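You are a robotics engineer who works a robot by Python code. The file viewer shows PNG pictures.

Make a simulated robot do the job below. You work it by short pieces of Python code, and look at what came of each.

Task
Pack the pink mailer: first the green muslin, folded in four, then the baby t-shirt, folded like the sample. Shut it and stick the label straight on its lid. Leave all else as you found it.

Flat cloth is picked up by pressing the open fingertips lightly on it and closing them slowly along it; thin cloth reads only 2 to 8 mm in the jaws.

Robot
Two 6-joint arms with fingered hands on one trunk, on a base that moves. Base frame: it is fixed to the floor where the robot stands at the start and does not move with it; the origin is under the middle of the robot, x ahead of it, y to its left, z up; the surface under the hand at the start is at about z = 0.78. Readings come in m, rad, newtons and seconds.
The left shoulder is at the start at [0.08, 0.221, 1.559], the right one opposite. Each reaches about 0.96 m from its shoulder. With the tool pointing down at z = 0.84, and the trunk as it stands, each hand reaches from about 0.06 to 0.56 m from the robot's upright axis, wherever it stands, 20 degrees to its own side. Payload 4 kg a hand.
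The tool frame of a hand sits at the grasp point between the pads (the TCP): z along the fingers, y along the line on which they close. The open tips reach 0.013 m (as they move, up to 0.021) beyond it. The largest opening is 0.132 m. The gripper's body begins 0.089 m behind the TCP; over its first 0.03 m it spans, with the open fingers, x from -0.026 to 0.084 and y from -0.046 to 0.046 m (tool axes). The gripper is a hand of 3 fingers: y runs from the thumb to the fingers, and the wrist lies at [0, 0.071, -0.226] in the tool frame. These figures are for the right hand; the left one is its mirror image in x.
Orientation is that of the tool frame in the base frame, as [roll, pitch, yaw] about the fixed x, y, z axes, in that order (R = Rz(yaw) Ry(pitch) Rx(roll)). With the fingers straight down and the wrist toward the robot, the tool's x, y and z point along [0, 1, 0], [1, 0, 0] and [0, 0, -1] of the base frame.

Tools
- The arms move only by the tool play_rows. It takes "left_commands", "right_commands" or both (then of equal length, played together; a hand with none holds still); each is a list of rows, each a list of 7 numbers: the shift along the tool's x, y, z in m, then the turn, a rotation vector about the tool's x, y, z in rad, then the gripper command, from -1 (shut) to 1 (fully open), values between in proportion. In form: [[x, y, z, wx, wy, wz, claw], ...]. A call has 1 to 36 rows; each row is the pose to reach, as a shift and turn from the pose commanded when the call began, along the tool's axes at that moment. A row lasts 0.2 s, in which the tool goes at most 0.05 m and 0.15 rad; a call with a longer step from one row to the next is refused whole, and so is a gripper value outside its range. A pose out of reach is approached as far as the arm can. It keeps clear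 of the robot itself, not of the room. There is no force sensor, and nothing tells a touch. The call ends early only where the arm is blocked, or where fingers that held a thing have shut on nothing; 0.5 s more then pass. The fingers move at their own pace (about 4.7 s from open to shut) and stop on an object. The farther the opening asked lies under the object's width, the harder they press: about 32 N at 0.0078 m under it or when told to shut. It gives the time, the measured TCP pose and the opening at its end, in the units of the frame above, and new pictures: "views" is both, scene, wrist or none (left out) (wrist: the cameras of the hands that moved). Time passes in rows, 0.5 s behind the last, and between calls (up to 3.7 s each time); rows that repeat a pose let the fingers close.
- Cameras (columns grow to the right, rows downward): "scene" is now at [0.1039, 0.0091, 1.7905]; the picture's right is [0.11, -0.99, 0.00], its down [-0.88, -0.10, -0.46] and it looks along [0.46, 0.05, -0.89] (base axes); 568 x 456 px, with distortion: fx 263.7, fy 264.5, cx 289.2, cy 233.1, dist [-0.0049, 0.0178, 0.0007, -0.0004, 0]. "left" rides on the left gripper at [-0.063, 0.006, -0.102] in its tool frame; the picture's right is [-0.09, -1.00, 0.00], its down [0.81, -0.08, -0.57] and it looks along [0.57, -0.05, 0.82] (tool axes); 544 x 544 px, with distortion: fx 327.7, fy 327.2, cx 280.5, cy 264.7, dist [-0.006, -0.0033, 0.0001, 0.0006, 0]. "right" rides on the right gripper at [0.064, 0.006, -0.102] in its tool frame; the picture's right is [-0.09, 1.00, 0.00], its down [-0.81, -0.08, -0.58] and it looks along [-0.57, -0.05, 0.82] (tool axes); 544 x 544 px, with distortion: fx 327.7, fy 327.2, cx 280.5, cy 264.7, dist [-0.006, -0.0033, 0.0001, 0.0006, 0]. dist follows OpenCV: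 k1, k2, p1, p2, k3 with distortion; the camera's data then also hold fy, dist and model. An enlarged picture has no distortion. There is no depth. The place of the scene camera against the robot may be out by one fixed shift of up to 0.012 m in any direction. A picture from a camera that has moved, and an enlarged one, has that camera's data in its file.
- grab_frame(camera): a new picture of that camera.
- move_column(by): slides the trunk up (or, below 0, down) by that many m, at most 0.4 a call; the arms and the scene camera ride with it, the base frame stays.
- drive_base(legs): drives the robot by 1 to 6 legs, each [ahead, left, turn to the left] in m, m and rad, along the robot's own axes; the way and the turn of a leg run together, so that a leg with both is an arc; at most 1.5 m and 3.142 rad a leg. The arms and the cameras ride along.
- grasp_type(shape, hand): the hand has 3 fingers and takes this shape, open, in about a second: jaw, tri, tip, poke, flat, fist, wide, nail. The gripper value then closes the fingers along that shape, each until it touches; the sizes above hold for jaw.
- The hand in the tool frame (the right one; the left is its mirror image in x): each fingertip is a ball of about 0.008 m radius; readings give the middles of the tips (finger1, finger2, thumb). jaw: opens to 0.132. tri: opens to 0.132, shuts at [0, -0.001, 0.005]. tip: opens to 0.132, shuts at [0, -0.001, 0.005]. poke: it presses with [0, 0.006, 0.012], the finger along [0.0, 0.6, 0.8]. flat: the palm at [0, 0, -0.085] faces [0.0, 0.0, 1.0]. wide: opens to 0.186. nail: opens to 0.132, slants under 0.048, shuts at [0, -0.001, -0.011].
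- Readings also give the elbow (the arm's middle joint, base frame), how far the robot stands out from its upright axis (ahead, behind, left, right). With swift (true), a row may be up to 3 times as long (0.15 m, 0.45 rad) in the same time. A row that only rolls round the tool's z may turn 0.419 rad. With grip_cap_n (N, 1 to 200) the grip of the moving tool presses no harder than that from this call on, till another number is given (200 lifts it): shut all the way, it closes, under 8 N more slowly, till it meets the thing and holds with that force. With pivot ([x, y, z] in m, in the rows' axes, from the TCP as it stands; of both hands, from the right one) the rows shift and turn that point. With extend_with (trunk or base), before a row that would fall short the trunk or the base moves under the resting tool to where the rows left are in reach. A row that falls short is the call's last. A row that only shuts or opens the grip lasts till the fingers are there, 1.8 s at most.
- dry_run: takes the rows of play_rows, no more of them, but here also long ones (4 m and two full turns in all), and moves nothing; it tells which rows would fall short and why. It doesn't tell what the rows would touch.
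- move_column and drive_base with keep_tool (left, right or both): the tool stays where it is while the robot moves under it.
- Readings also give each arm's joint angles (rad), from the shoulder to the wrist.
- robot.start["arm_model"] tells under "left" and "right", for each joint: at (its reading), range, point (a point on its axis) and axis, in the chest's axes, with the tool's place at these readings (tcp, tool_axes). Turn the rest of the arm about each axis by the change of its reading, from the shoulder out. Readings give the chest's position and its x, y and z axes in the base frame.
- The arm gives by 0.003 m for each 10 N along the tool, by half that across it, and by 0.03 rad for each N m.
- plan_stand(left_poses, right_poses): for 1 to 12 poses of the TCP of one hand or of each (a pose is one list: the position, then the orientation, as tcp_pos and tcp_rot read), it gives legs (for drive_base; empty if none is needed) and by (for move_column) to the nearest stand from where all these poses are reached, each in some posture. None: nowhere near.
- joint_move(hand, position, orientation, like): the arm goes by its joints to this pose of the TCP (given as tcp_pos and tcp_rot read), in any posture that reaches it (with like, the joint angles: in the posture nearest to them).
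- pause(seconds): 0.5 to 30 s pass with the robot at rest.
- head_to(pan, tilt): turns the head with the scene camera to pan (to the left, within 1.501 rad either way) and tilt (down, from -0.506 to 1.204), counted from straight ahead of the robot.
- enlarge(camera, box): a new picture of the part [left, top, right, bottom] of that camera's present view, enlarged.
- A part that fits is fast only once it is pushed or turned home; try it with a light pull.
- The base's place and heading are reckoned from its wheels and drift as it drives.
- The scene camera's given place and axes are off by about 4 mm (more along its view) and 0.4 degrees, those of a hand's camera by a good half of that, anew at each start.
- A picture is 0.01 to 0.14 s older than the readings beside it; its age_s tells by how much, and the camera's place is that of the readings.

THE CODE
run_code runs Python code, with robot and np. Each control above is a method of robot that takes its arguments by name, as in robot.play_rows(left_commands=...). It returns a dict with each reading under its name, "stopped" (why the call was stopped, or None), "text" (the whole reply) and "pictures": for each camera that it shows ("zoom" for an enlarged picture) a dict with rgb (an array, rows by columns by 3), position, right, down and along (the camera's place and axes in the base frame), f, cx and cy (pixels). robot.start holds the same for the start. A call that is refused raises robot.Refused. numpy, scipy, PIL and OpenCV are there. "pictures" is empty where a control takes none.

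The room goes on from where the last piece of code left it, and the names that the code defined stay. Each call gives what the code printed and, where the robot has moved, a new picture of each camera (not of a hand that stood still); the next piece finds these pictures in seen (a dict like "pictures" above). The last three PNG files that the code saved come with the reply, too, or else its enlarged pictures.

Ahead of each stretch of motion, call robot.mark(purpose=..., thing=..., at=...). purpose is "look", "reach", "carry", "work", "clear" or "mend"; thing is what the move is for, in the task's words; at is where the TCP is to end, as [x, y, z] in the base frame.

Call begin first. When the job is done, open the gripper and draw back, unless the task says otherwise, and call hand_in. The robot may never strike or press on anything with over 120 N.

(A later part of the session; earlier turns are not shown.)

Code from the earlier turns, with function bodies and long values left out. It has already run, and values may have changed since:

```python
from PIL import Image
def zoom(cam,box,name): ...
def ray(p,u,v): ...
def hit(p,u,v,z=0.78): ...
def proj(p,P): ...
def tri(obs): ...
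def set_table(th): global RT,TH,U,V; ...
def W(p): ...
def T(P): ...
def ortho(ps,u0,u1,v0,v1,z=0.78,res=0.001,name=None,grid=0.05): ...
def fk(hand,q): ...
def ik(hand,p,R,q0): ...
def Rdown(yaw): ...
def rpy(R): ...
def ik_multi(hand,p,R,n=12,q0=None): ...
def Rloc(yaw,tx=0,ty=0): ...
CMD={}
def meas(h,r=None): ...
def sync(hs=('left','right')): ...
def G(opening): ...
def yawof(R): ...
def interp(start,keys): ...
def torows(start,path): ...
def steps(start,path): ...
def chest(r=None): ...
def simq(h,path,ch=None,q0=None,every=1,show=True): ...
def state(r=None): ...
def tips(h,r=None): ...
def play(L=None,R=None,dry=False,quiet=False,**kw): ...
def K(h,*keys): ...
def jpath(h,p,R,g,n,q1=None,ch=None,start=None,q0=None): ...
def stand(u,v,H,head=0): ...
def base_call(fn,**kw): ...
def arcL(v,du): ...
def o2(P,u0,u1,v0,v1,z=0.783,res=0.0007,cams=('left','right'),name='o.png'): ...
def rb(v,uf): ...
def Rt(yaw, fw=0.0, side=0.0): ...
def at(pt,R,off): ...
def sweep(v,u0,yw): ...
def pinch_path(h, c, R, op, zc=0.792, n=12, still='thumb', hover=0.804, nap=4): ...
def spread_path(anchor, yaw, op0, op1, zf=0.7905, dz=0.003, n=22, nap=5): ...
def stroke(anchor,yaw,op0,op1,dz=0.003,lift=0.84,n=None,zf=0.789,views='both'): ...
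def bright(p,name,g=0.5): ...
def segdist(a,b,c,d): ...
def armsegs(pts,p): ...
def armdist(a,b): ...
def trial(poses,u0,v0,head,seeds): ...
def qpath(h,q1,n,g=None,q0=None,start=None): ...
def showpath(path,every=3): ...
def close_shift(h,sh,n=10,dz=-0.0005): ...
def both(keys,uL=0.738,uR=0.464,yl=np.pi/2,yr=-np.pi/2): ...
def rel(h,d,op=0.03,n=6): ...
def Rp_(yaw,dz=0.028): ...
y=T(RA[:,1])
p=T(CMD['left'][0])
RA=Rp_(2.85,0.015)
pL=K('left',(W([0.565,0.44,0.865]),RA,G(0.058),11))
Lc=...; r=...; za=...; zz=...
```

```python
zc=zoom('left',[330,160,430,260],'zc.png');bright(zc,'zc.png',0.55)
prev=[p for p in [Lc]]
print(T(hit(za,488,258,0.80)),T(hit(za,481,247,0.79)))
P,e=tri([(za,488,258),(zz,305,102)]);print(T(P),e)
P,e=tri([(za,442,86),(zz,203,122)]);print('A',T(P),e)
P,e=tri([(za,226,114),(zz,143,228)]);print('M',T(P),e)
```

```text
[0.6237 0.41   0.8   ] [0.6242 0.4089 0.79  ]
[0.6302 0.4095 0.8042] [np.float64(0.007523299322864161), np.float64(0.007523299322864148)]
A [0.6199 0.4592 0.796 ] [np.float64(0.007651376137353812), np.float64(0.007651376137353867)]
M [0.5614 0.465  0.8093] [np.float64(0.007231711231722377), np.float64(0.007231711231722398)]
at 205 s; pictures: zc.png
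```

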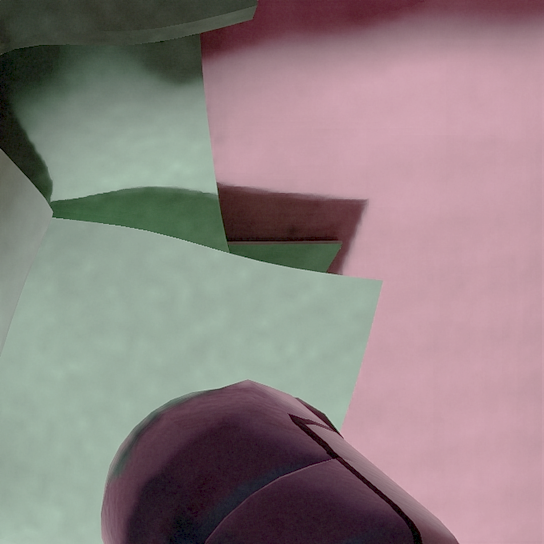

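```python
RA=Rp_(3.3,0.07)
pL=K('left',(W([0.617,0.405,0.835]),RA,G(0.031),6),(W([0.617,0.405,0.8035]),None,None,4))
r=play(pL,dry=True)
if 'fall short' not in r['text']:
    robot.mark(purpose='mend',thing='green muslin',at=list(pL[-1][0]))
    r=play(pL,views='wrist');print(tips('left'));bright(r['pictures']['left'],'o.png',0.6)
    zz=zoom('scene',[140,220,210,275],'zz.png');bright(zz,'zz.png',0.7)
```

```text
left 10 steps [0.012 0.076]
every row is in reach
left fingertips at the last pose, as now bent (base frame): [[0.709, 0.002, 0.801], [0.699, -0.02, 0.802], [0.771, -0.042, 0.798]]
t 207.1 stopped None base [0.0618, -0.109, -0.643] chestz 1.4482
left T [0.616  0.4053 0.8046] err [-0.001   0.0003  0.0011] rerr 0.005 yaw -2.99 z [-0.07 -0.01 -1.  ] open 0.0298 q [ 0.6   0.13  1.41  0.29 -0.98  2.64]
right T [ 0.4688 -0.1196  0.9199] err [-0.0012  0.0004 -0.0001] rerr 0.004 yaw -1.57 z [-0.  0. -1.] open 0.0232 q [-0.32 -0.22  2.11  0.67 -1.64  2.  ]
[[0.5909 0.4135 0.8013]
 [0.5949 0.3896 0.8012]
 [0.6405 0.4082 0.7978]]
at 207 s; pictures: scene, left, o.png, zz.png
```

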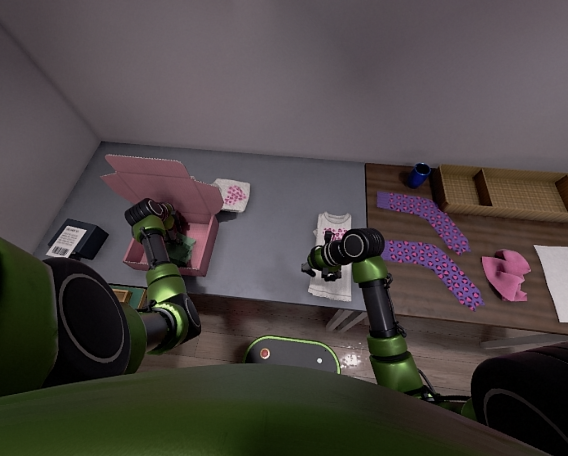

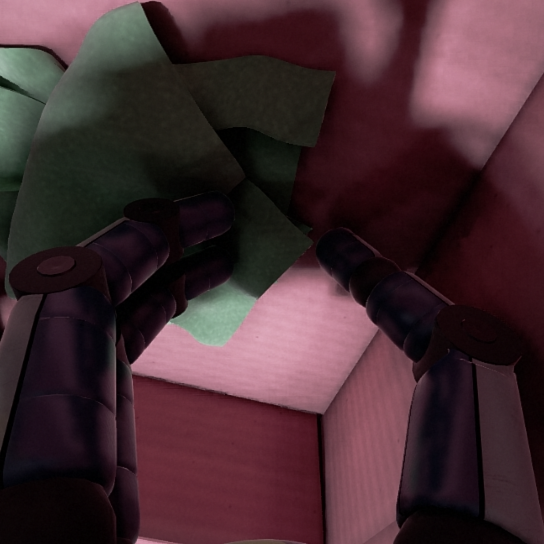

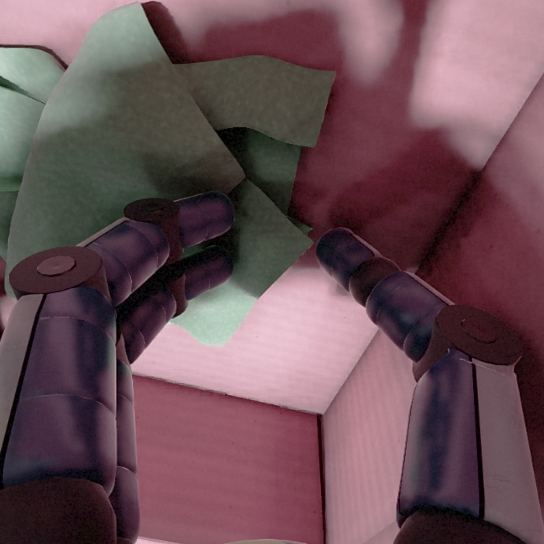

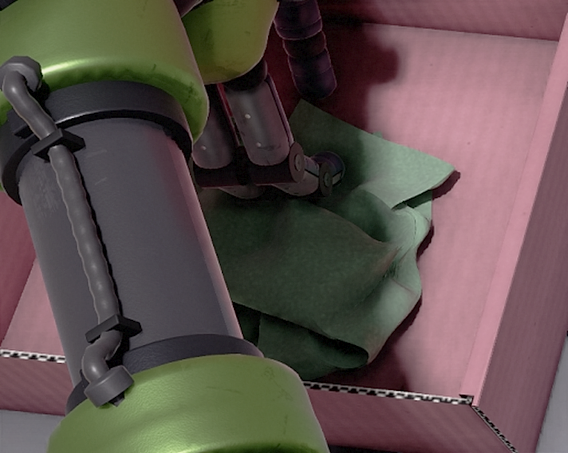

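```python
Lc=seen['left']
for z in (0.79,0.795,0.80): print(z,T(hit(Lc,311,242,z)),T(hit(Lc,313,229,z)))
P,e=tri([(Lc,311,242),(zz,299,99)]);print(T(P),e)
zc=zoom('left',[260,190,370,300],'zc.png');bright(zc,'zc.png',0.5)
```

```text
0.79 [0.6273 0.4027 0.79  ] [0.6263 0.4087 0.79  ]
0.795 [0.6264 0.4055 0.795 ] [0.6255 0.4112 0.795 ]
0.8 [0.6255 0.4083 0.8   ] [0.6246 0.4138 0.8   ]
[0.6302 0.4107 0.8092] [np.float64(0.006552276574421573), np.float64(0.006552276574421766)]
at 207 s; pictures: zc.png
```

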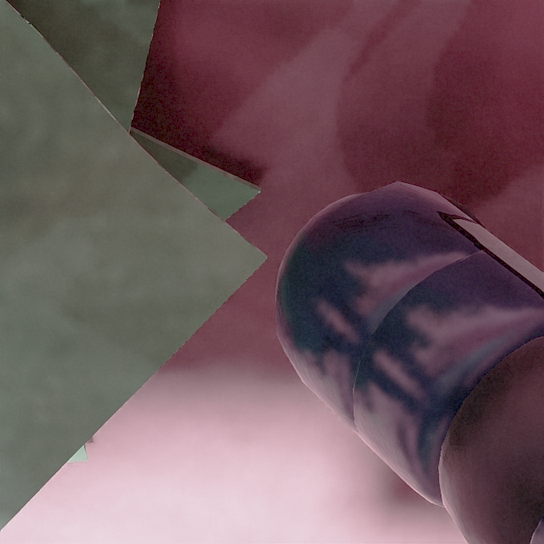

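```python
y=T(RA[:,1]);y[2]=0
r=play(close_shift('left',y*0.016,n=8,dz=-0.001),views='wrist');print(tips('left'));bright(r['pictures']['left'],'o2.png',0.6)
p=T(CMD['left'][0])
r=play(K('left',(W(p+[-0.012,0,0.06]),None,None,5)),views='both')
zz=zoom('scene',[130,200,220,275],'zz.png');bright(zz,'zz.png',0.7)
```

```text
t 209.8 stopped None base [0.0618, -0.109, -0.643] chestz 1.4482
left T [0.6007 0.4028 0.8037] err [-0.0006  0.0003  0.0012] rerr 0.004 yaw -2.99 z [-0.07 -0.01 -1.  ] open 0.0065 q [ 0.61  0.1   1.46  0.3  -0.99  2.62]
right T [ 0.4687 -0.1197  0.9199] err [-0.0013  0.0003 -0.0001] rerr 0.004 yaw -1.57 z [-0.  0. -1.] open 0.0232 q [-0.32 -0.22  2.11  0.67 -1.64  2.  ]
[[0.5946 0.4134 0.8018]
 [0.595  0.3901 0.8007]
 [0.6026 0.4025 0.8048]]
t 211.3 stopped None base [0.0618, -0.109, -0.643] chestz 1.4482
left T [0.5876 0.4021 0.8629] err [-0.0017 -0.0004  0.0004] rerr 0.004 yaw -2.99 z [-0.07 -0.01 -1.  ] open 0.0059 q [ 0.63  0.06  1.67  0.28 -1.17  2.66]
right T [ 0.4688 -0.1198  0.9199] err [-0.0012  0.0002 -0.0001] rerr 0.004 yaw -1.57 z [-0.  0. -1.] open 0.0232 q [-0.32 -0.22  2.11  0.67 -1.64  2.  ]
at 211 s; pictures: scene, left, o2.png, zz.png
```

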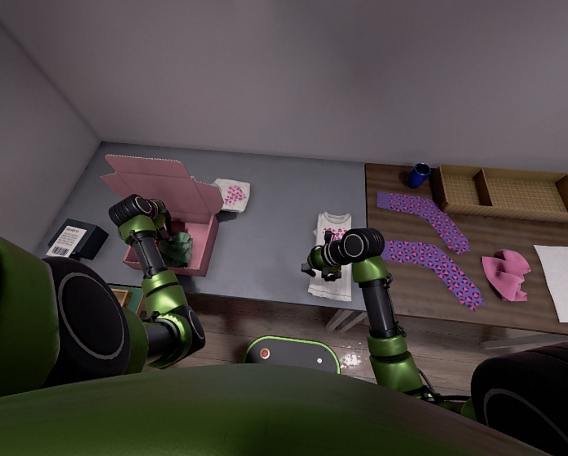

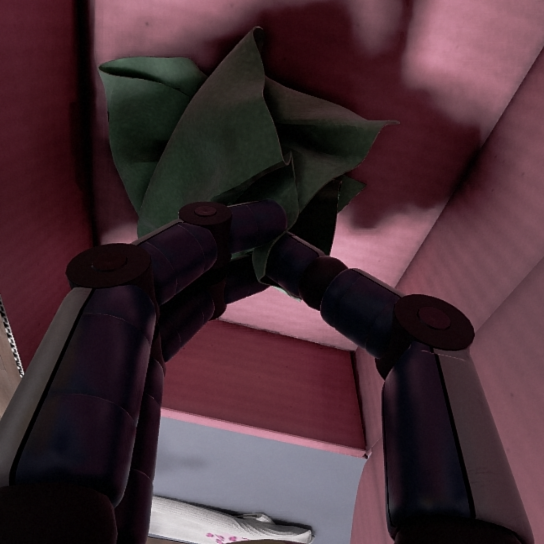

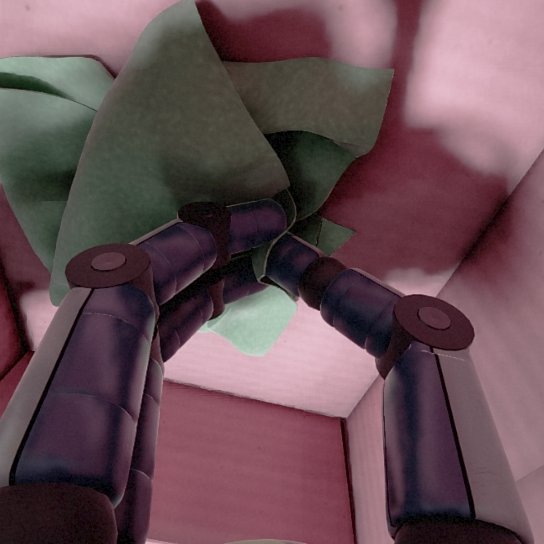

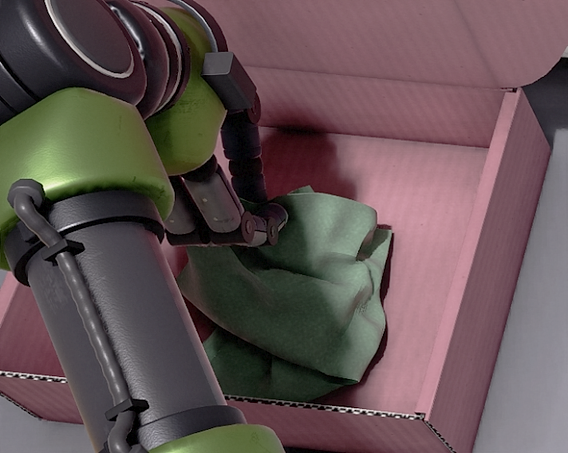

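```python
pL=K('left',(W([0.57,0.39,1.02]),Rt(2.8,0.15),None,7),(W([0.585,0.34,1.14]),Rt(2.4,0.4),None,6),(W([0.60,0.10,1.14]),Rt(2.0,0.4),None,9))
simq('left',pL,every=3)
r=play(pL,dry=True)
if 'fall short' not in r['text']:
    robot.mark(purpose='mend',thing='green muslin',at=list(pL[-1][0]))
    r=play(pL,views='both')
    zz=zoom('scene',[200,130,340,300],'zz.png')
```

```text
l 2 [ 0.68  0.04  1.88  0.45 -1.34  2.46] err 0.0000 elb [0.24 0.2  1.08] wr [0.5  0.4  1.15]
l 5 [ 0.75  0.05  2.04  0.63 -1.55  2.31] err 0.0000 elb [0.24 0.2  1.08] wr [0.48 0.41 1.21]
l 8 [ 0.76  0.08  2.18  0.79 -1.69  2.23] err 0.0000 elb [0.25 0.21 1.08] wr [0.46 0.4  1.27]
l 11 [ 0.76  0.12  2.29  0.94 -1.79  2.18] err 0.0000 elb [0.26 0.22 1.08] wr [0.45 0.39 1.31]
l 14 [ 0.62  0.1   2.39  0.94 -1.81  2.18] err 0.0000 elb [0.26 0.21 1.08] wr [0.46 0.34 1.33]
l 17 [ 0.38  0.05  2.47  0.82 -1.79  2.2 ] err 0.0000 elb [0.25 0.19 1.08] wr [0.47 0.26 1.33]
l 20 [ 0.11  0.05  2.48  0.68 -1.76  2.23] err 0.0000 elb [0.26 0.17 1.08] wr [0.48 0.19 1.34]
l 21 [ 0.03  0.06  2.47  0.64 -1.76  2.25] err 0.0000 elb [0.26 0.16 1.08] wr [0.48 0.16 1.34]
left 22 steps [0.027 0.078]
every row is in reach
left fingertips at the last pose, as now bent (base frame): [[0.559, -0.262, 1.142], [0.538, -0.257, 1.133], [0.546, -0.266, 1.142]]
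t 216.8 stopped None base [0.0618, -0.109, -0.643] chestz 1.4482
left T [0.5992 0.0996 1.1405] err [-0.0008 -0.0004  0.0005] rerr 0.008 yaw 1.98 z [ 0.39  0.   -0.92] open 0.0043 q [ 0.02  0.06  2.49  0.63 -1.76  2.26]
right T [ 0.4687 -0.1202  0.9199] err [-0.0013 -0.0002 -0.0001] rerr 0.004 yaw -1.57 z [-0.  0. -1.] open 0.0232 q [-0.32 -0.22  2.11  0.67 -1.64  2.  ]
at 217 s; pictures: scene, left, zz.png
```

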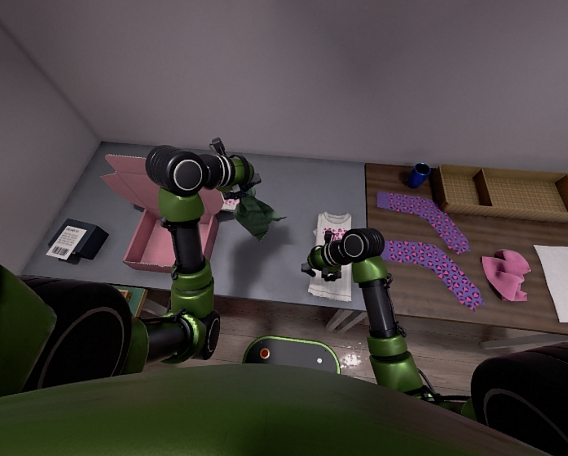

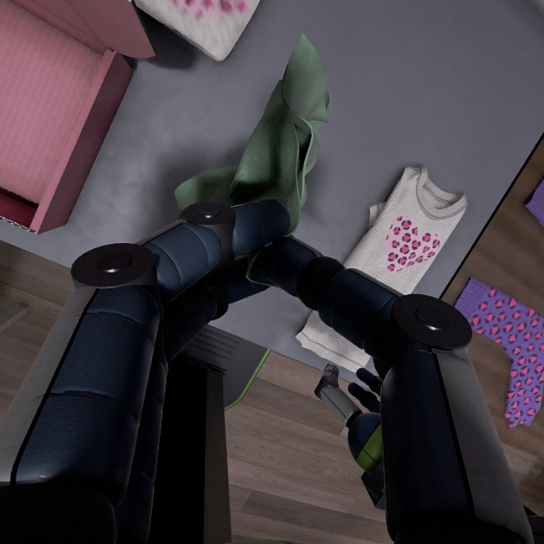

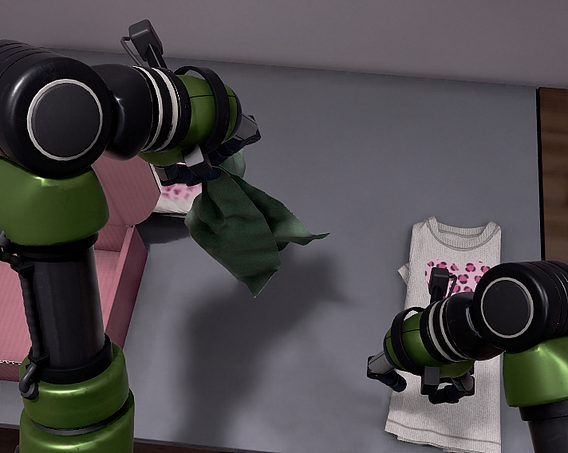

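```python
za=zoom('scene',[228,180,298,250],'za.png');bright(za,'za.png',0.6)
zb=zoom('left',[160,25,370,235],'zb.png');bright(zb,'zb.png',0.7)
```

```text
at 220 s; pictures: za.png, zb.png
```

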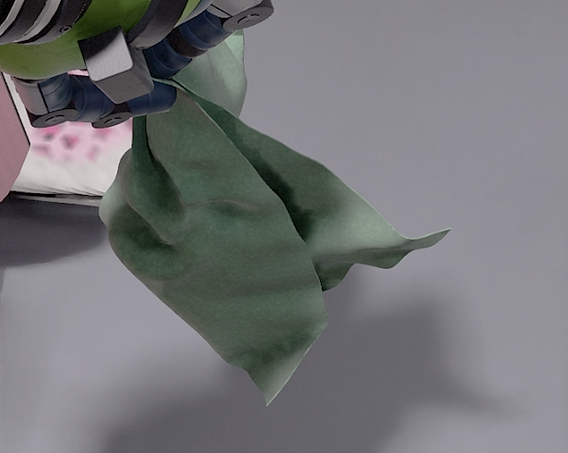

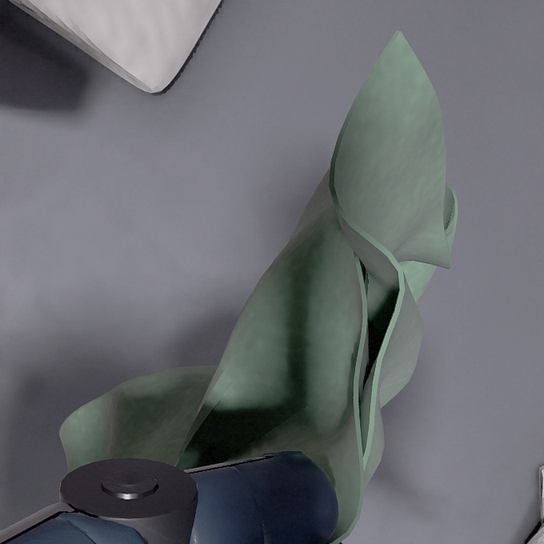

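```python
pL=K('left',(W([0.51,0.07,1.02]),Rt(1.9,0.3),None,6),(W([0.56,0.07,0.95]),Rt(1.8,0.2),None,4),(W([0.70,0.07,0.84]),Rt(1.7,0.0),None,9),(W([0.745,0.07,0.82]),Rt(1.7,0.0),None,3))
simq('left',pL,every=3)
r=play(pL,dry=True)
if 'fall short' not in r['text']:
    robot.mark(purpose='mend',thing='green muslin',at=list(pL[-1][0]))
    r=play(pL,views='both')
    zz=zoom('scene',[220,190,330,300],'zz.png')
    o2(dict(left=r['pictures']['left'],zoom=zz),0.42,0.82,-0.12,0.24,z=0.785,res=0.0007,cams=('left','zoom'))
```

```text
l 2 [-0.03 -0.15  2.49  0.61 -1.64  2.15] err 0.0000 elb [0.18 0.17 1.07] wr [0.45 0.15 1.28]
l 5 [-0.1  -0.33  2.45  0.59 -1.5   2.07] err 0.0000 elb [0.11 0.18 1.08] wr [0.42 0.14 1.23]
l 8 [-0.06 -0.22  2.22  0.63 -1.52  1.96] err 0.0000 elb [0.15 0.17 1.07] wr [0.48 0.14 1.18]
l 11 [-0.04 -0.08  1.98  0.66 -1.53  1.89] err 0.0000 elb [0.21 0.16 1.07] wr [0.54 0.14 1.15]
l 14 [-0.03  0.07  1.71  0.67 -1.52  1.83] err 0.0000 elb [0.26 0.16 1.08] wr [0.61 0.14 1.11]
l 17 [-0.02  0.25  1.39  0.69 -1.48  1.74] err 0.0000 elb [0.33 0.16 1.09] wr [0.67 0.14 1.08]
l 20 [-0.02  0.42  1.06  0.7  -1.39  1.65] err 0.0000 elb [0.38 0.16 1.12] wr [0.72 0.14 1.05]
l 21 [-0.02  0.48  0.95  0.71 -1.35  1.61] err 0.0000 elb [0.4  0.16 1.13] wr [0.74 0.14 1.05]
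left 22 steps [0.025 0.035]
every row is in reach
left fingertips at the last pose, as now bent (base frame): [[0.66, -0.375, 0.819], [0.64, -0.361, 0.818], [0.648, -0.373, 0.822]]
t 224.6 stopped None base [0.0618, -0.109, -0.643] chestz 1.4482
left T [0.7439 0.07   0.8209] err [-0.0011 -0.      0.0009] rerr 0.001 yaw 1.70 z [-0.  0. -1.] open 0.004 q [-0.02  0.46  0.99  0.7  -1.36  1.62]
right T [ 0.4686 -0.1203  0.92  ] err [-0.0014 -0.0003  0.    ] rerr 0.004 yaw -1.57 z [-0.  0. -1.] open 0.0232 q [-0.32 -0.22  2.11  0.66 -1.64  2.  ]
at 225 s; pictures: scene, left, zz.png, o.png
```

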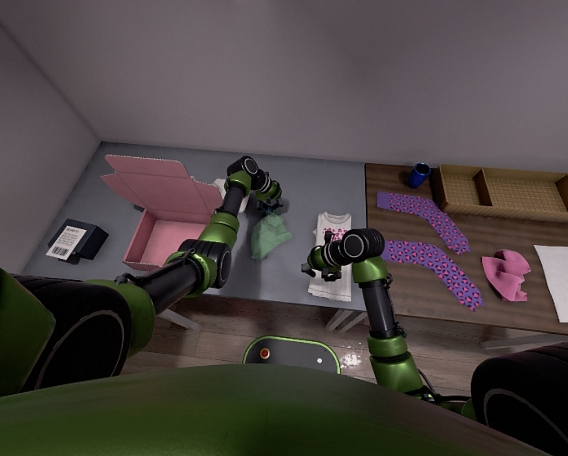

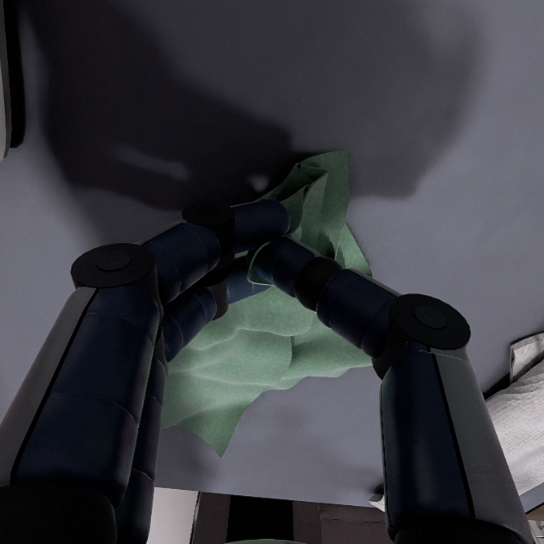

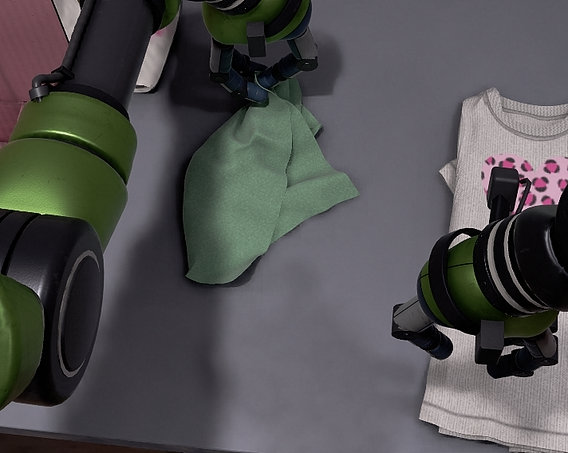

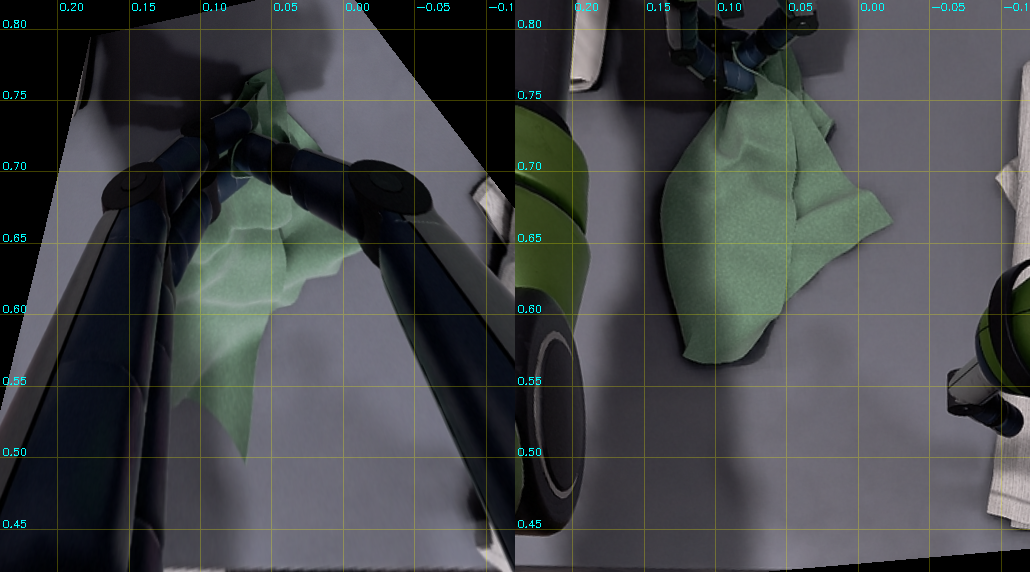

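```python
za=zoom('scene',[240,200,305,265],'za.png');bright(za,'za.png',0.7)
zb=zoom('left',[140,270,390,480],'zb.png');bright(zb,'zb.png',0.8)
zc=zoom('left',[230,130,400,300],'zc.png');bright(zc,'zc.png',0.6)
```

```text
at 225 s; pictures: za.png, zb.png, zc.png
```

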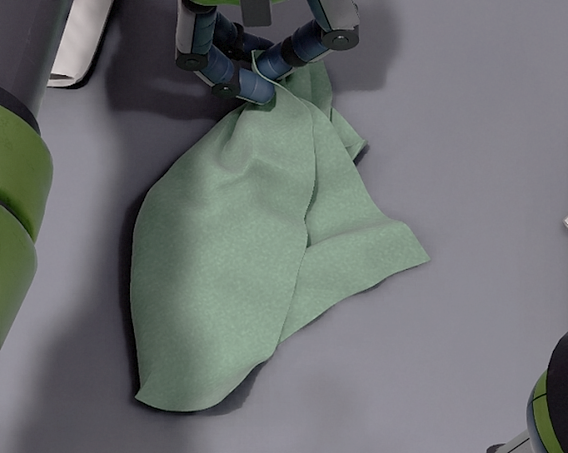

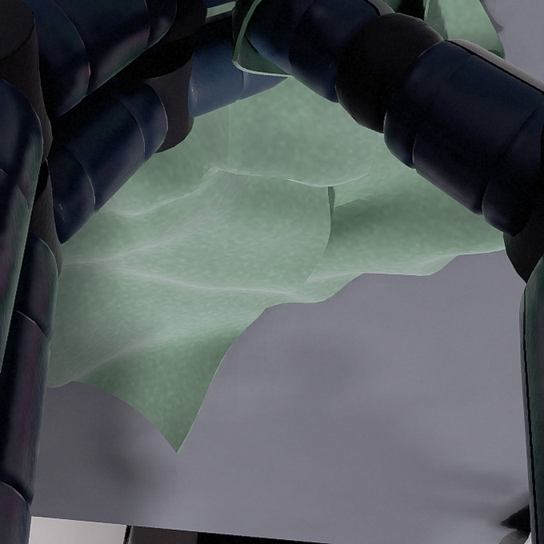

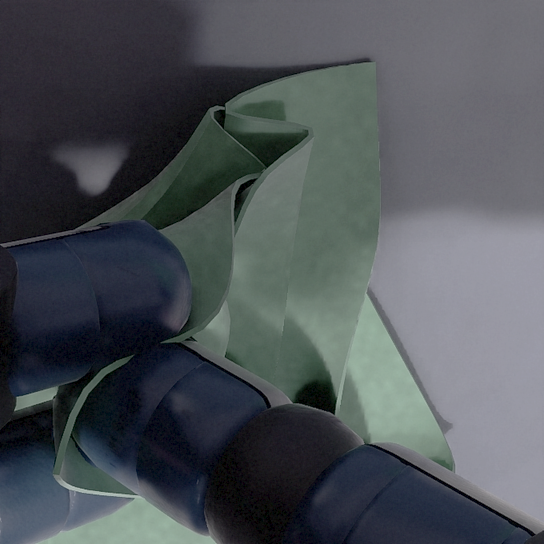

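```python
Lk=seen['left']
RB=Rt(-2.45,0,0.0)
pR=K('right',(W([0.555,0.055,0.875]),RB,G(0.04),9))
simq('right',pR,every=3)
r=play(R=pR,dry=True)
if 'fall short' not in r['text']:
    robot.mark(purpose='mend',thing='green muslin',at=list(pR[-1][0]))
    r=play(R=pR,views='both')
    zd=zoom('right',[120,60,420,360],'zd.png')
```

```text
r 2 [-0.5  -0.13  1.99  0.5  -1.36  2.35] err 0.0000 elb [ 0.18 -0.28  1.07] wr [ 0.48 -0.13  1.13]
r 5 [-0.65 -0.03  1.83  0.25 -1.15  2.75] err 0.0000 elb [ 0.21 -0.26  1.07] wr [ 0.49 -0.06  1.12]
r 7 [-0.72  0.07  1.7   0.1  -1.07  3.  ] err 0.0060 elb [ 0.23 -0.24  1.08] wr [ 0.5  -0.02  1.11]
r 8 [-0.71  0.11  1.62  0.13 -1.03  3.  ] err 0.0261 elb [ 0.25 -0.23  1.08] wr [ 0.52 -0.01  1.1 ]
right 9 steps [0.022 0.098]
right hand would fall short: row 8, 9 (row 8: joint 6 at its end (1 is at the shoulder); short by 0.005 m and 0.017 rad; no clear posture reaches the last pose from here; it does with the base 0.1 m ahead and 0.0 to the left; it does with the tool turned by [-0.175, -0.192, 0.0] rad about the base axes; with extend_with the robot looks for a place from which the rows are in reach)
right fingertips at the last pose, as now bent (base frame): [[0.465, -0.288, 0.869], [0.463, -0.264, 0.87], [0.506, -0.273, 0.871]]
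at 225 s; pictures: scene
```

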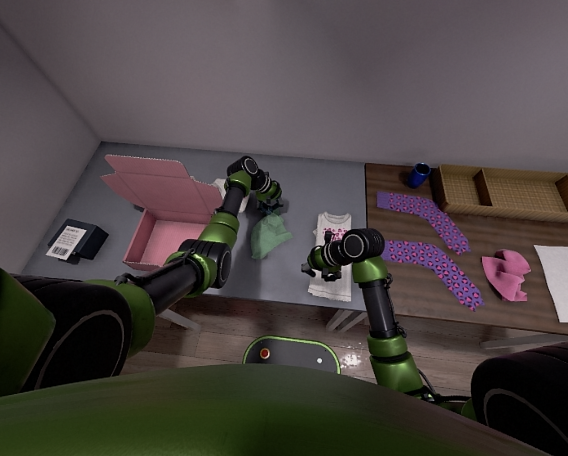

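```python
RB=Rt(-2.15,0,0.0)
pR=K('right',(W([0.555,0.055,0.875]),RB,G(0.04),8))
r=play(R=pR,dry=True)
if 'fall short' not in r['text']:
    robot.mark(purpose='mend',thing='green muslin',at=list(pR[-1][0]))
    r=play(R=pR,views='both')
    zd=zoom('right',[120,40,420,340],'zd.png')
    Rr=r['pictures']['right']
    o,d=ray(zb,179,452)
    for z in (0.79,0.80,0.81,0.82,0.83):
        P=o+d*(z-o[2])/d[2];print(T(P),proj(zd,P))
```

```text
right 8 steps [0.025 0.072]
every row is in reach
right fingertips at the last pose, as now bent (base frame): [[0.47, -0.293, 0.869], [0.461, -0.271, 0.87], [0.504, -0.267, 0.871]]
t 226.9 stopped None base [0.0618, -0.109, -0.643] chestz 1.4482
left T [0.7439 0.0702 0.8209] err [-0.0011  0.0002  0.0009] rerr 0.002 yaw 1.70 z [ 0.  0. -1.] open 0.004 q [-0.02  0.45  1.    0.7  -1.36  1.62]
right T [0.5534 0.0557 0.8748] err [-0.0016  0.0007 -0.0002] rerr 0.002 yaw -2.15 z [ 0. -0. -1.] open 0.0375 q [-0.73  0.12  1.63  0.21 -1.07  2.81]
[0.5072 0.0678 0.79  ] [[346.4994 354.4048]]
[0.5296 0.0691 0.8   ] [[306.8727 325.6476]]
[0.552  0.0703 0.81  ] [[259.3791 291.1812]]
[0.5743 0.0715 0.82  ] [[201.4179 249.1184]]
[0.5967 0.0728 0.83  ] [[129.0997 196.6368]]
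at 227 s; pictures: scene, right, zd.png
```

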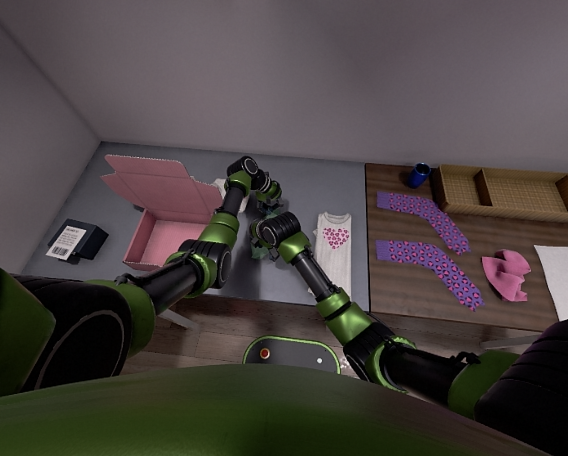

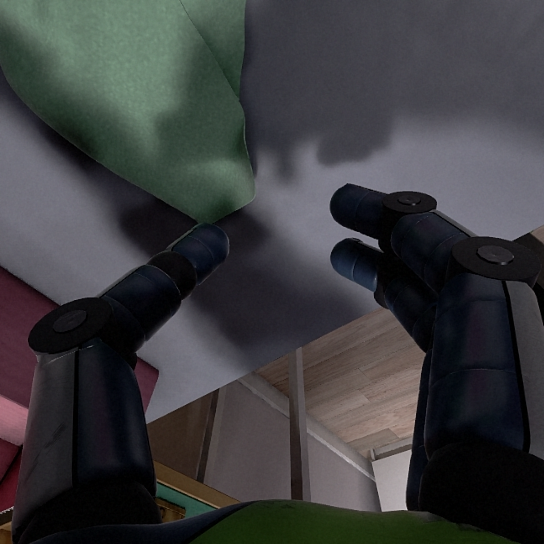

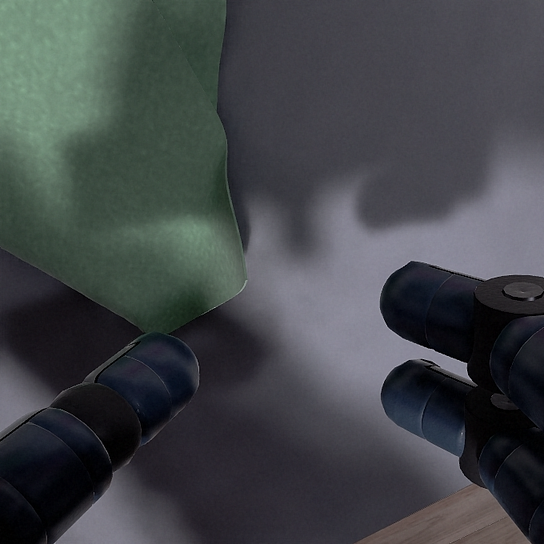

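```python
pR=K('right',(W([0.565,0.073,0.84]),None,None,3),(W([0.567,0.076,0.8045]),None,None,4))
robot.mark(purpose='mend',thing='green muslin',at=list(pR[-1][0]))
r=play(R=pR,views='wrist');Image.fromarray(r['pictures']['right']['rgb']).save('o.png')
r=play(R=close_shift('right',[0.003,0.004,0],n=8,dz=0),views='both');print(tips('right'))
```

```text
t 228.8 stopped None base [0.0618, -0.109, -0.643] chestz 1.4482
left T [0.7441 0.0704 0.8207] err [-0.0009  0.0004  0.0007] rerr 0.001 yaw 1.70 z [-0.  0. -1.] open 0.004 q [-0.02  0.45  1.    0.7  -1.36  1.62]
right T [0.5656 0.0764 0.8043] err [-0.0014  0.0004 -0.0002] rerr 0.001 yaw -2.15 z [-0. -0. -1.] open 0.0375 q [-0.74  0.19  1.33  0.23 -0.85  2.77]
t 233.1 stopped None base [0.0618, -0.109, -0.643] chestz 1.4482
left T [0.7441 0.0704 0.8208] err [-0.0009  0.0004  0.0008] rerr 0.002 yaw 1.70 z [ 0.  0. -1.] open 0.004 q [-0.02  0.45  1.    0.7  -1.36  1.62]
right T [0.5693 0.0802 0.8044] err [-0.0007  0.0002 -0.0001] rerr 0.003 yaw -2.15 z [ 0.  0. -1.] open 0.0 q [-0.74  0.2   1.31  0.24 -0.84  2.77]
[[0.5789 0.0731 0.8005]
 [0.5588 0.0861 0.8018]
 [0.5713 0.0836 0.8016]]
at 233 s; pictures: scene, right, o.png
```

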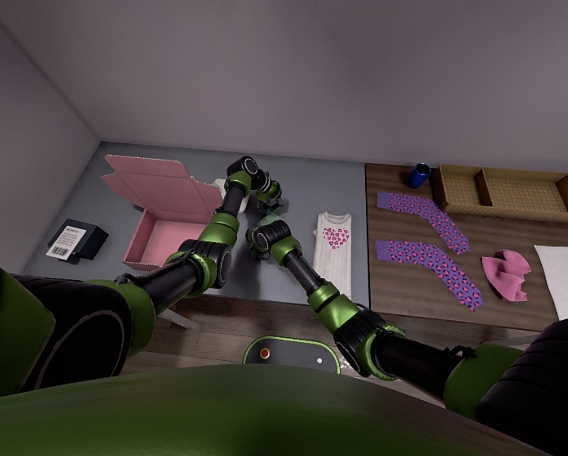

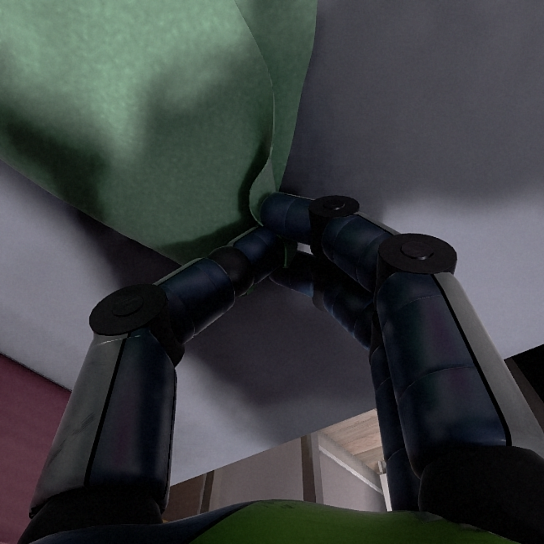

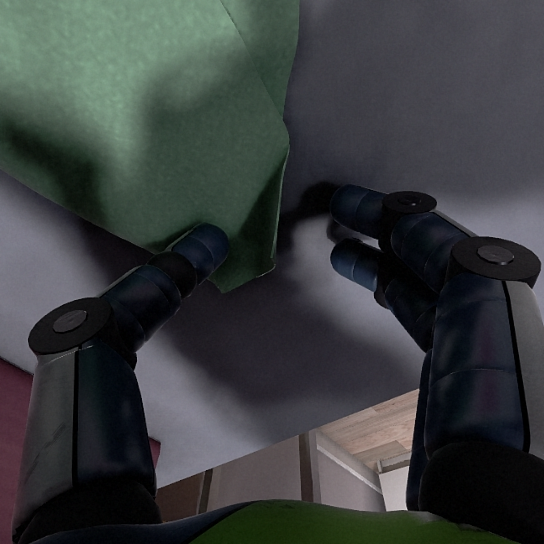

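```python
r=play(R=K('right',(W([0.555,0.078,0.84]),None,None,4)),views='both');print(r['right_fingertips'])
zd=zoom('right',[170,130,390,350],'zd.png');bright(zd,'zd.png',0.6)
ze=zoom('left',[130,290,390,544],'ze.png')
```

```text
t 234.3 stopped None base [0.0618, -0.109, -0.643] chestz 1.4482
left T [0.744  0.0704 0.8208] err [-0.001   0.0004  0.0008] rerr 0.002 yaw 1.70 z [ 0.  0. -1.] open 0.004 q [-0.02  0.45  1.    0.7  -1.36  1.62]
right T [0.5539 0.0784 0.8397] err [-0.0011  0.0004 -0.0003] rerr 0.003 yaw -2.15 z [ 0.  0. -1.] open 0.0 q [-0.76  0.15  1.48  0.2  -0.96  2.83]
[[0.0119, 0.0007, 0.0039], [-0.012, 0.0008, 0.0026], [-0.0002, -0.004, 0.0028]]
at 234 s; pictures: scene, right, zd.png, ze.png
```

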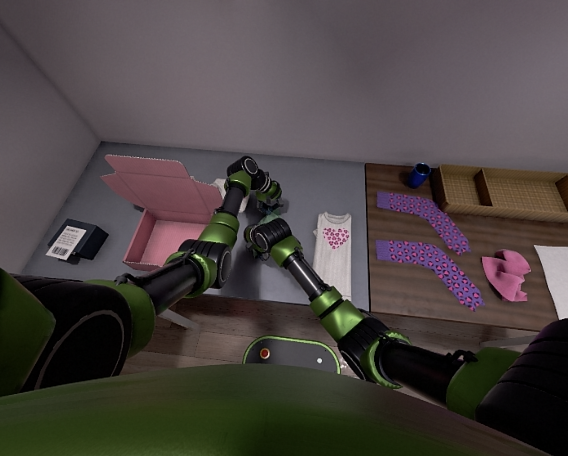

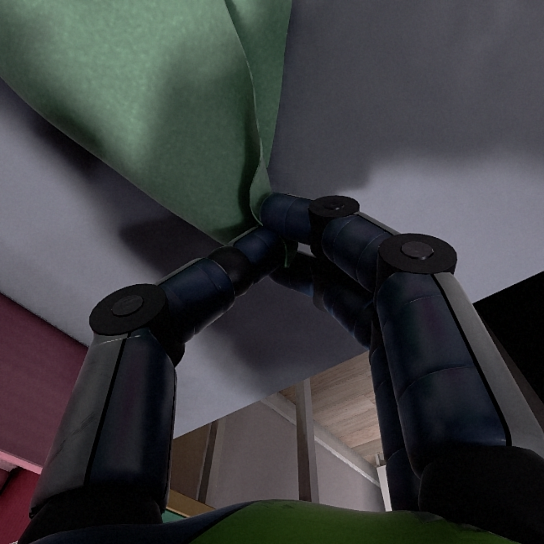

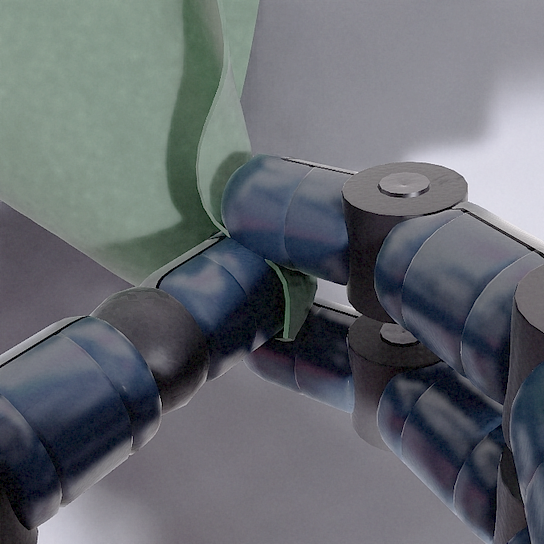

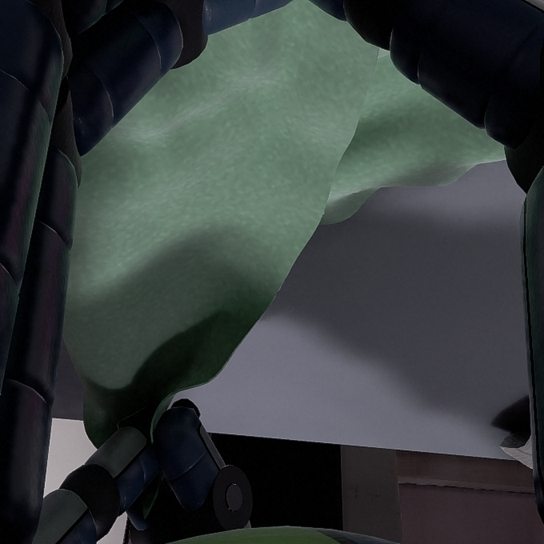

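```python
pL=K('left',(W([0.735,0.06,0.86]),None,None,3),(W([0.72,0.03,1.05]),Rt(1.65,0.2),None,9))
pR=K('right',(W([0.535,0.065,0.865]),Rt(-2.0),None,3),(W([0.515,0.03,1.05]),Rt(-1.7,0.15),None,9))
r=play(pL,pR,dry=True)
if 'fall short' not in r['text']:
    robot.mark(purpose='mend',thing='green muslin',at=list(pL[-1][0]))
    r=play(pL,pR,views='both')
    zz=zoom('scene',[230,140,340,300],'zz.png');bright(zz,'zz.png',0.7)
    zb=zoom('left',[130,60,430,460],'zb.png')
```

```text
left 12 steps [0.021 0.023]
right 12 steps [0.021 0.05 ]
every row is in reach
left fingertips at the last pose, as now bent (base frame): [[0.616, -0.394, 1.051], [0.598, -0.38, 1.045], [0.604, -0.39, 1.053]]
right fingertips at the last pose, as now bent (base frame): [[0.445, -0.281, 1.048], [0.428, -0.265, 1.045], [0.44, -0.269, 1.048]]
t 237.2 stopped None base [0.0618, -0.109, -0.643] chestz 1.4482
left T [0.7182 0.0301 1.0508] err [-0.0018  0.0001  0.0008] rerr 0.004 yaw 1.65 z [ 0.2   0.   -0.98] open 0.0031 q [-0.11  0.36  1.81  0.66 -1.75  1.98]
right T [0.5142 0.0299 1.0501] err [-0.0008 -0.0001  0.0001] rerr 0.004 yaw -1.70 z [ 0.15 -0.   -0.99] open 0.0 q [-0.73  0.12  2.16  0.37 -1.62  2.49]
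at 238 s; pictures: scene, right, left, zz.png, zb.png
```

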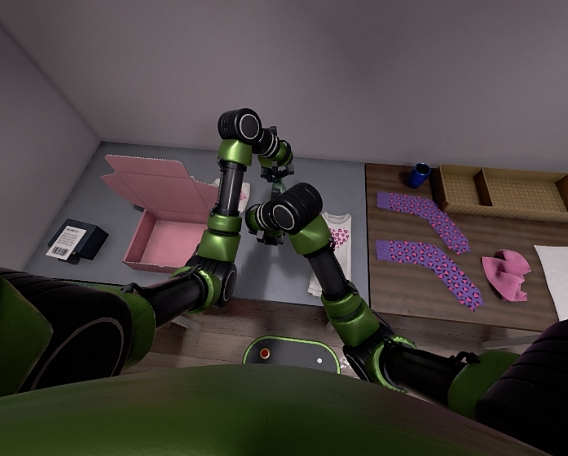

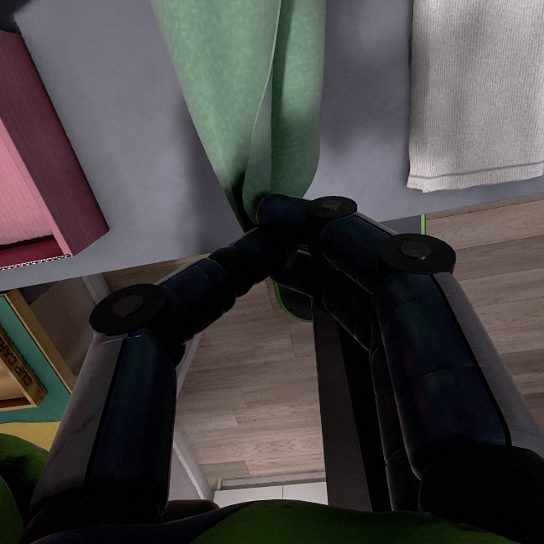

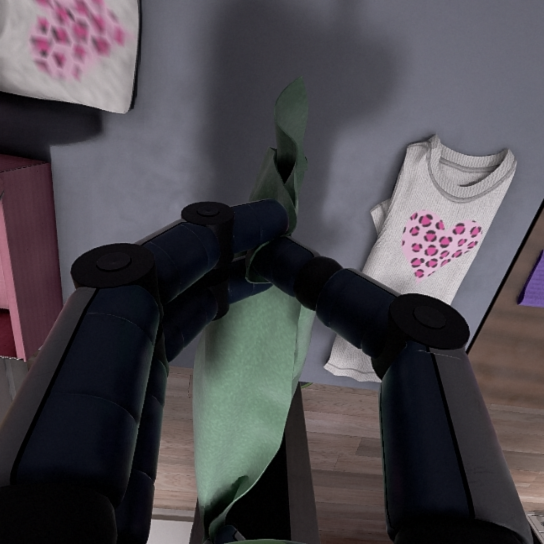

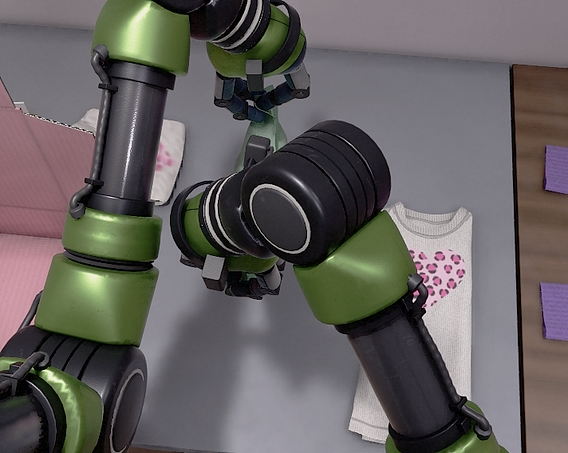

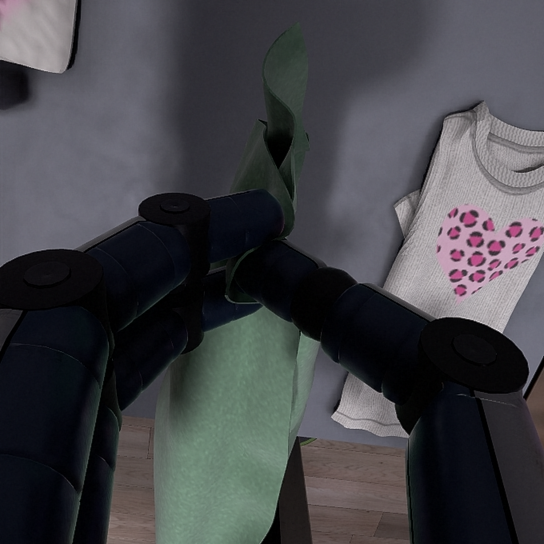

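```python
zb=zoom('left',[215,65,365,245],'zb.png');bright(zb,'zb.png',0.5)
zc=zoom('left',[240,130,330,220],'zc.png');bright(zc,'zc.png',0.45)
zd=zoom('scene',[265,160,295,195],'zd.png');bright(zd,'zd.png',0.6)
```

```text
at 238 s; pictures: zb.png, zc.png, zd.png
```

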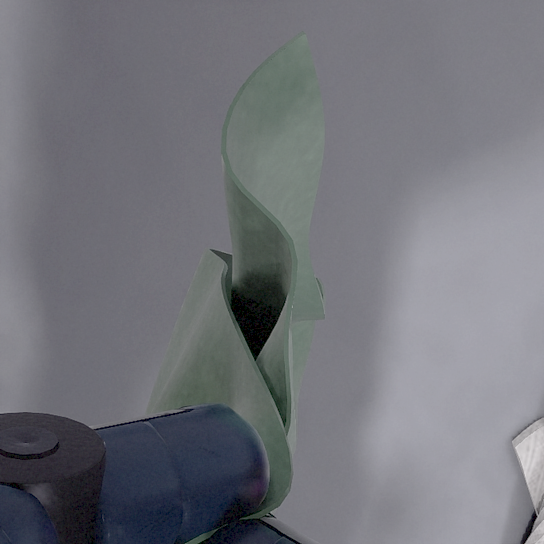

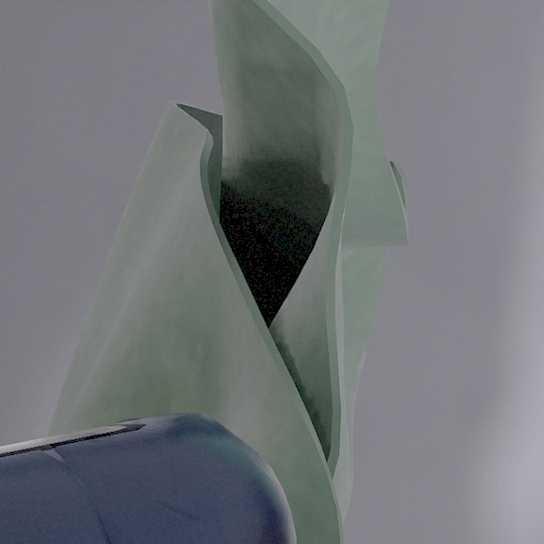

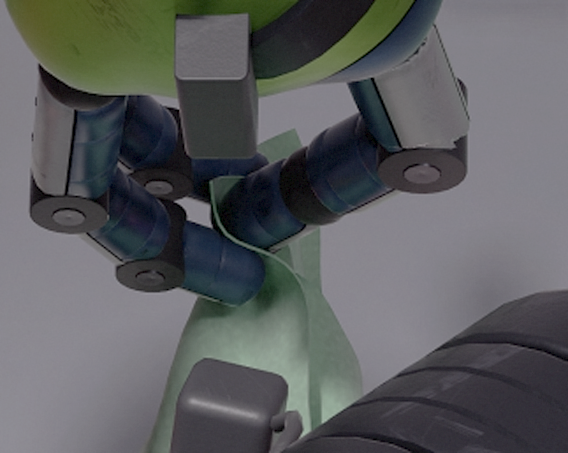

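```python
kL=[(W([0.72,0.0,0.95]),Rt(1.65,0.1),None,5),(W([0.72,0.08,0.85]),Rt(1.65,0.0),None,6),(W([0.72,0.125,0.82]),Rt(1.65,0.0),None,3)]
kR=[(W([0.515,0.0,0.95]),Rt(-1.7,0.08),None,5),(W([0.515,0.08,0.85]),Rt(-1.65,0.0),None,6),(W([0.515,0.125,0.82]),Rt(-1.65,0.0),None,3)]
pL=K('left',*kL);pR=K('right',*kR)
res=simq('left',pL,every=7);simq('right',pR,every=7)
r=play(pL,pR,dry=True)
```

```text
l 6 [-0.11  0.34  1.43  0.67 -1.54  1.82] err 0.0000 elb [0.36 0.14 1.11] wr [0.7  0.1  1.14]
l 13 [ 0.09  0.4   1.07  0.7  -1.48  1.52] err 0.0000 elb [0.38 0.18 1.12] wr [0.71 0.2  1.05]
r 6 [-0.68  0.03  1.85  0.47 -1.34  2.33] err 0.0000 elb [ 0.23 -0.25  1.07] wr [ 0.5  -0.04  1.14]
r 13 [-0.83  0.23  1.32  0.5  -1.03  2.3 ] err 0.0000 elb [ 0.27 -0.19  1.09] wr [0.51 0.05 1.05]
left 14 steps [0.021 0.02 ]
right 14 steps [0.021 0.016]
every row is in reach
left fingertips at the last pose, as now bent (base frame): [[0.672, -0.316, 0.818], [0.652, -0.303, 0.818], [0.659, -0.313, 0.823]]
right fingertips at the last pose, as now bent (base frame): [[0.501, -0.202, 0.817], [0.482, -0.188, 0.817], [0.494, -0.192, 0.818]]
at 238 s; pictures: scene
```

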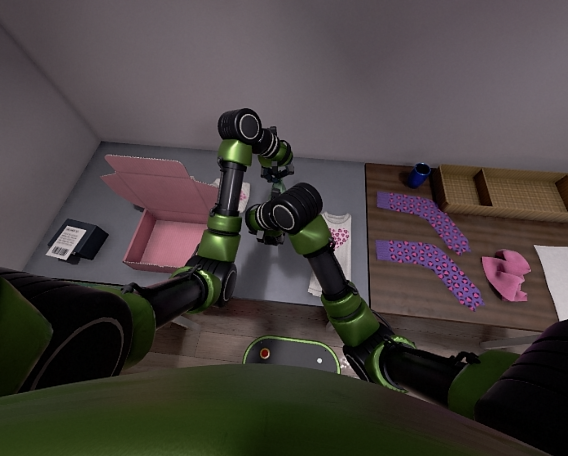

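```python
kL=[(W([0.72,-0.05,0.95]),Rt(1.65,0.1),None,6),(W([0.72,0.02,0.85]),Rt(1.7,0.0),None,6),(W([0.72,0.062,0.82]),Rt(1.75,0.0),None,3)]
kR=[(W([0.517,-0.05,0.95]),Rt(-1.7,0.08),None,6),(W([0.517,0.02,0.85]),Rt(-1.65,0.0),None,6),(W([0.517,0.062,0.82]),Rt(-1.65,0.0),None,3)]
pL=K('left',*kL);pR=K('right',*kR)
r=play(pL,pR,dry=True)
if 'fall short' not in r['text']:
    robot.mark(purpose='mend',thing='green muslin',at=list(pL[-1][0]))
    r=play(pL,pR,views='both')
    zz=zoom('scene',[255,195,325,265],'zz.png');bright(zz,'zz.png',0.7)
    zb=zoom('left',[220,90,480,350],'zb.png');bright(zb,'zb.png',0.6)
```

```text
left 15 steps [0.021 0.019]
right 15 steps [0.021 0.016]
every row is in reach
left fingertips at the last pose, as now bent (base frame): [[0.636, -0.366, 0.818], [0.614, -0.355, 0.818], [0.623, -0.364, 0.823]]
right fingertips at the last pose, as now bent (base frame): [[0.466, -0.255, 0.817], [0.447, -0.24, 0.817], [0.46, -0.244, 0.818]]
t 241.7 stopped None base [0.0618, -0.109, -0.643] chestz 1.4482
left T [0.7186 0.0624 0.8202] err [-0.0014  0.0004  0.0002] rerr 0.006 yaw 1.75 z [-0.   -0.01 -1.  ] open 0.0031 q [-0.04  0.36  1.14  0.7  -1.36  1.71]
right T [0.5162 0.0625 0.8193] err [-0.0008  0.0005 -0.0007] rerr 0.008 yaw -1.65 z [ 0.   -0.01 -1.  ] open 0.0 q [-0.73  0.1   1.49  0.53 -1.11  2.22]
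at 242 s; pictures: scene, right, left, zz.png, zb.png
```

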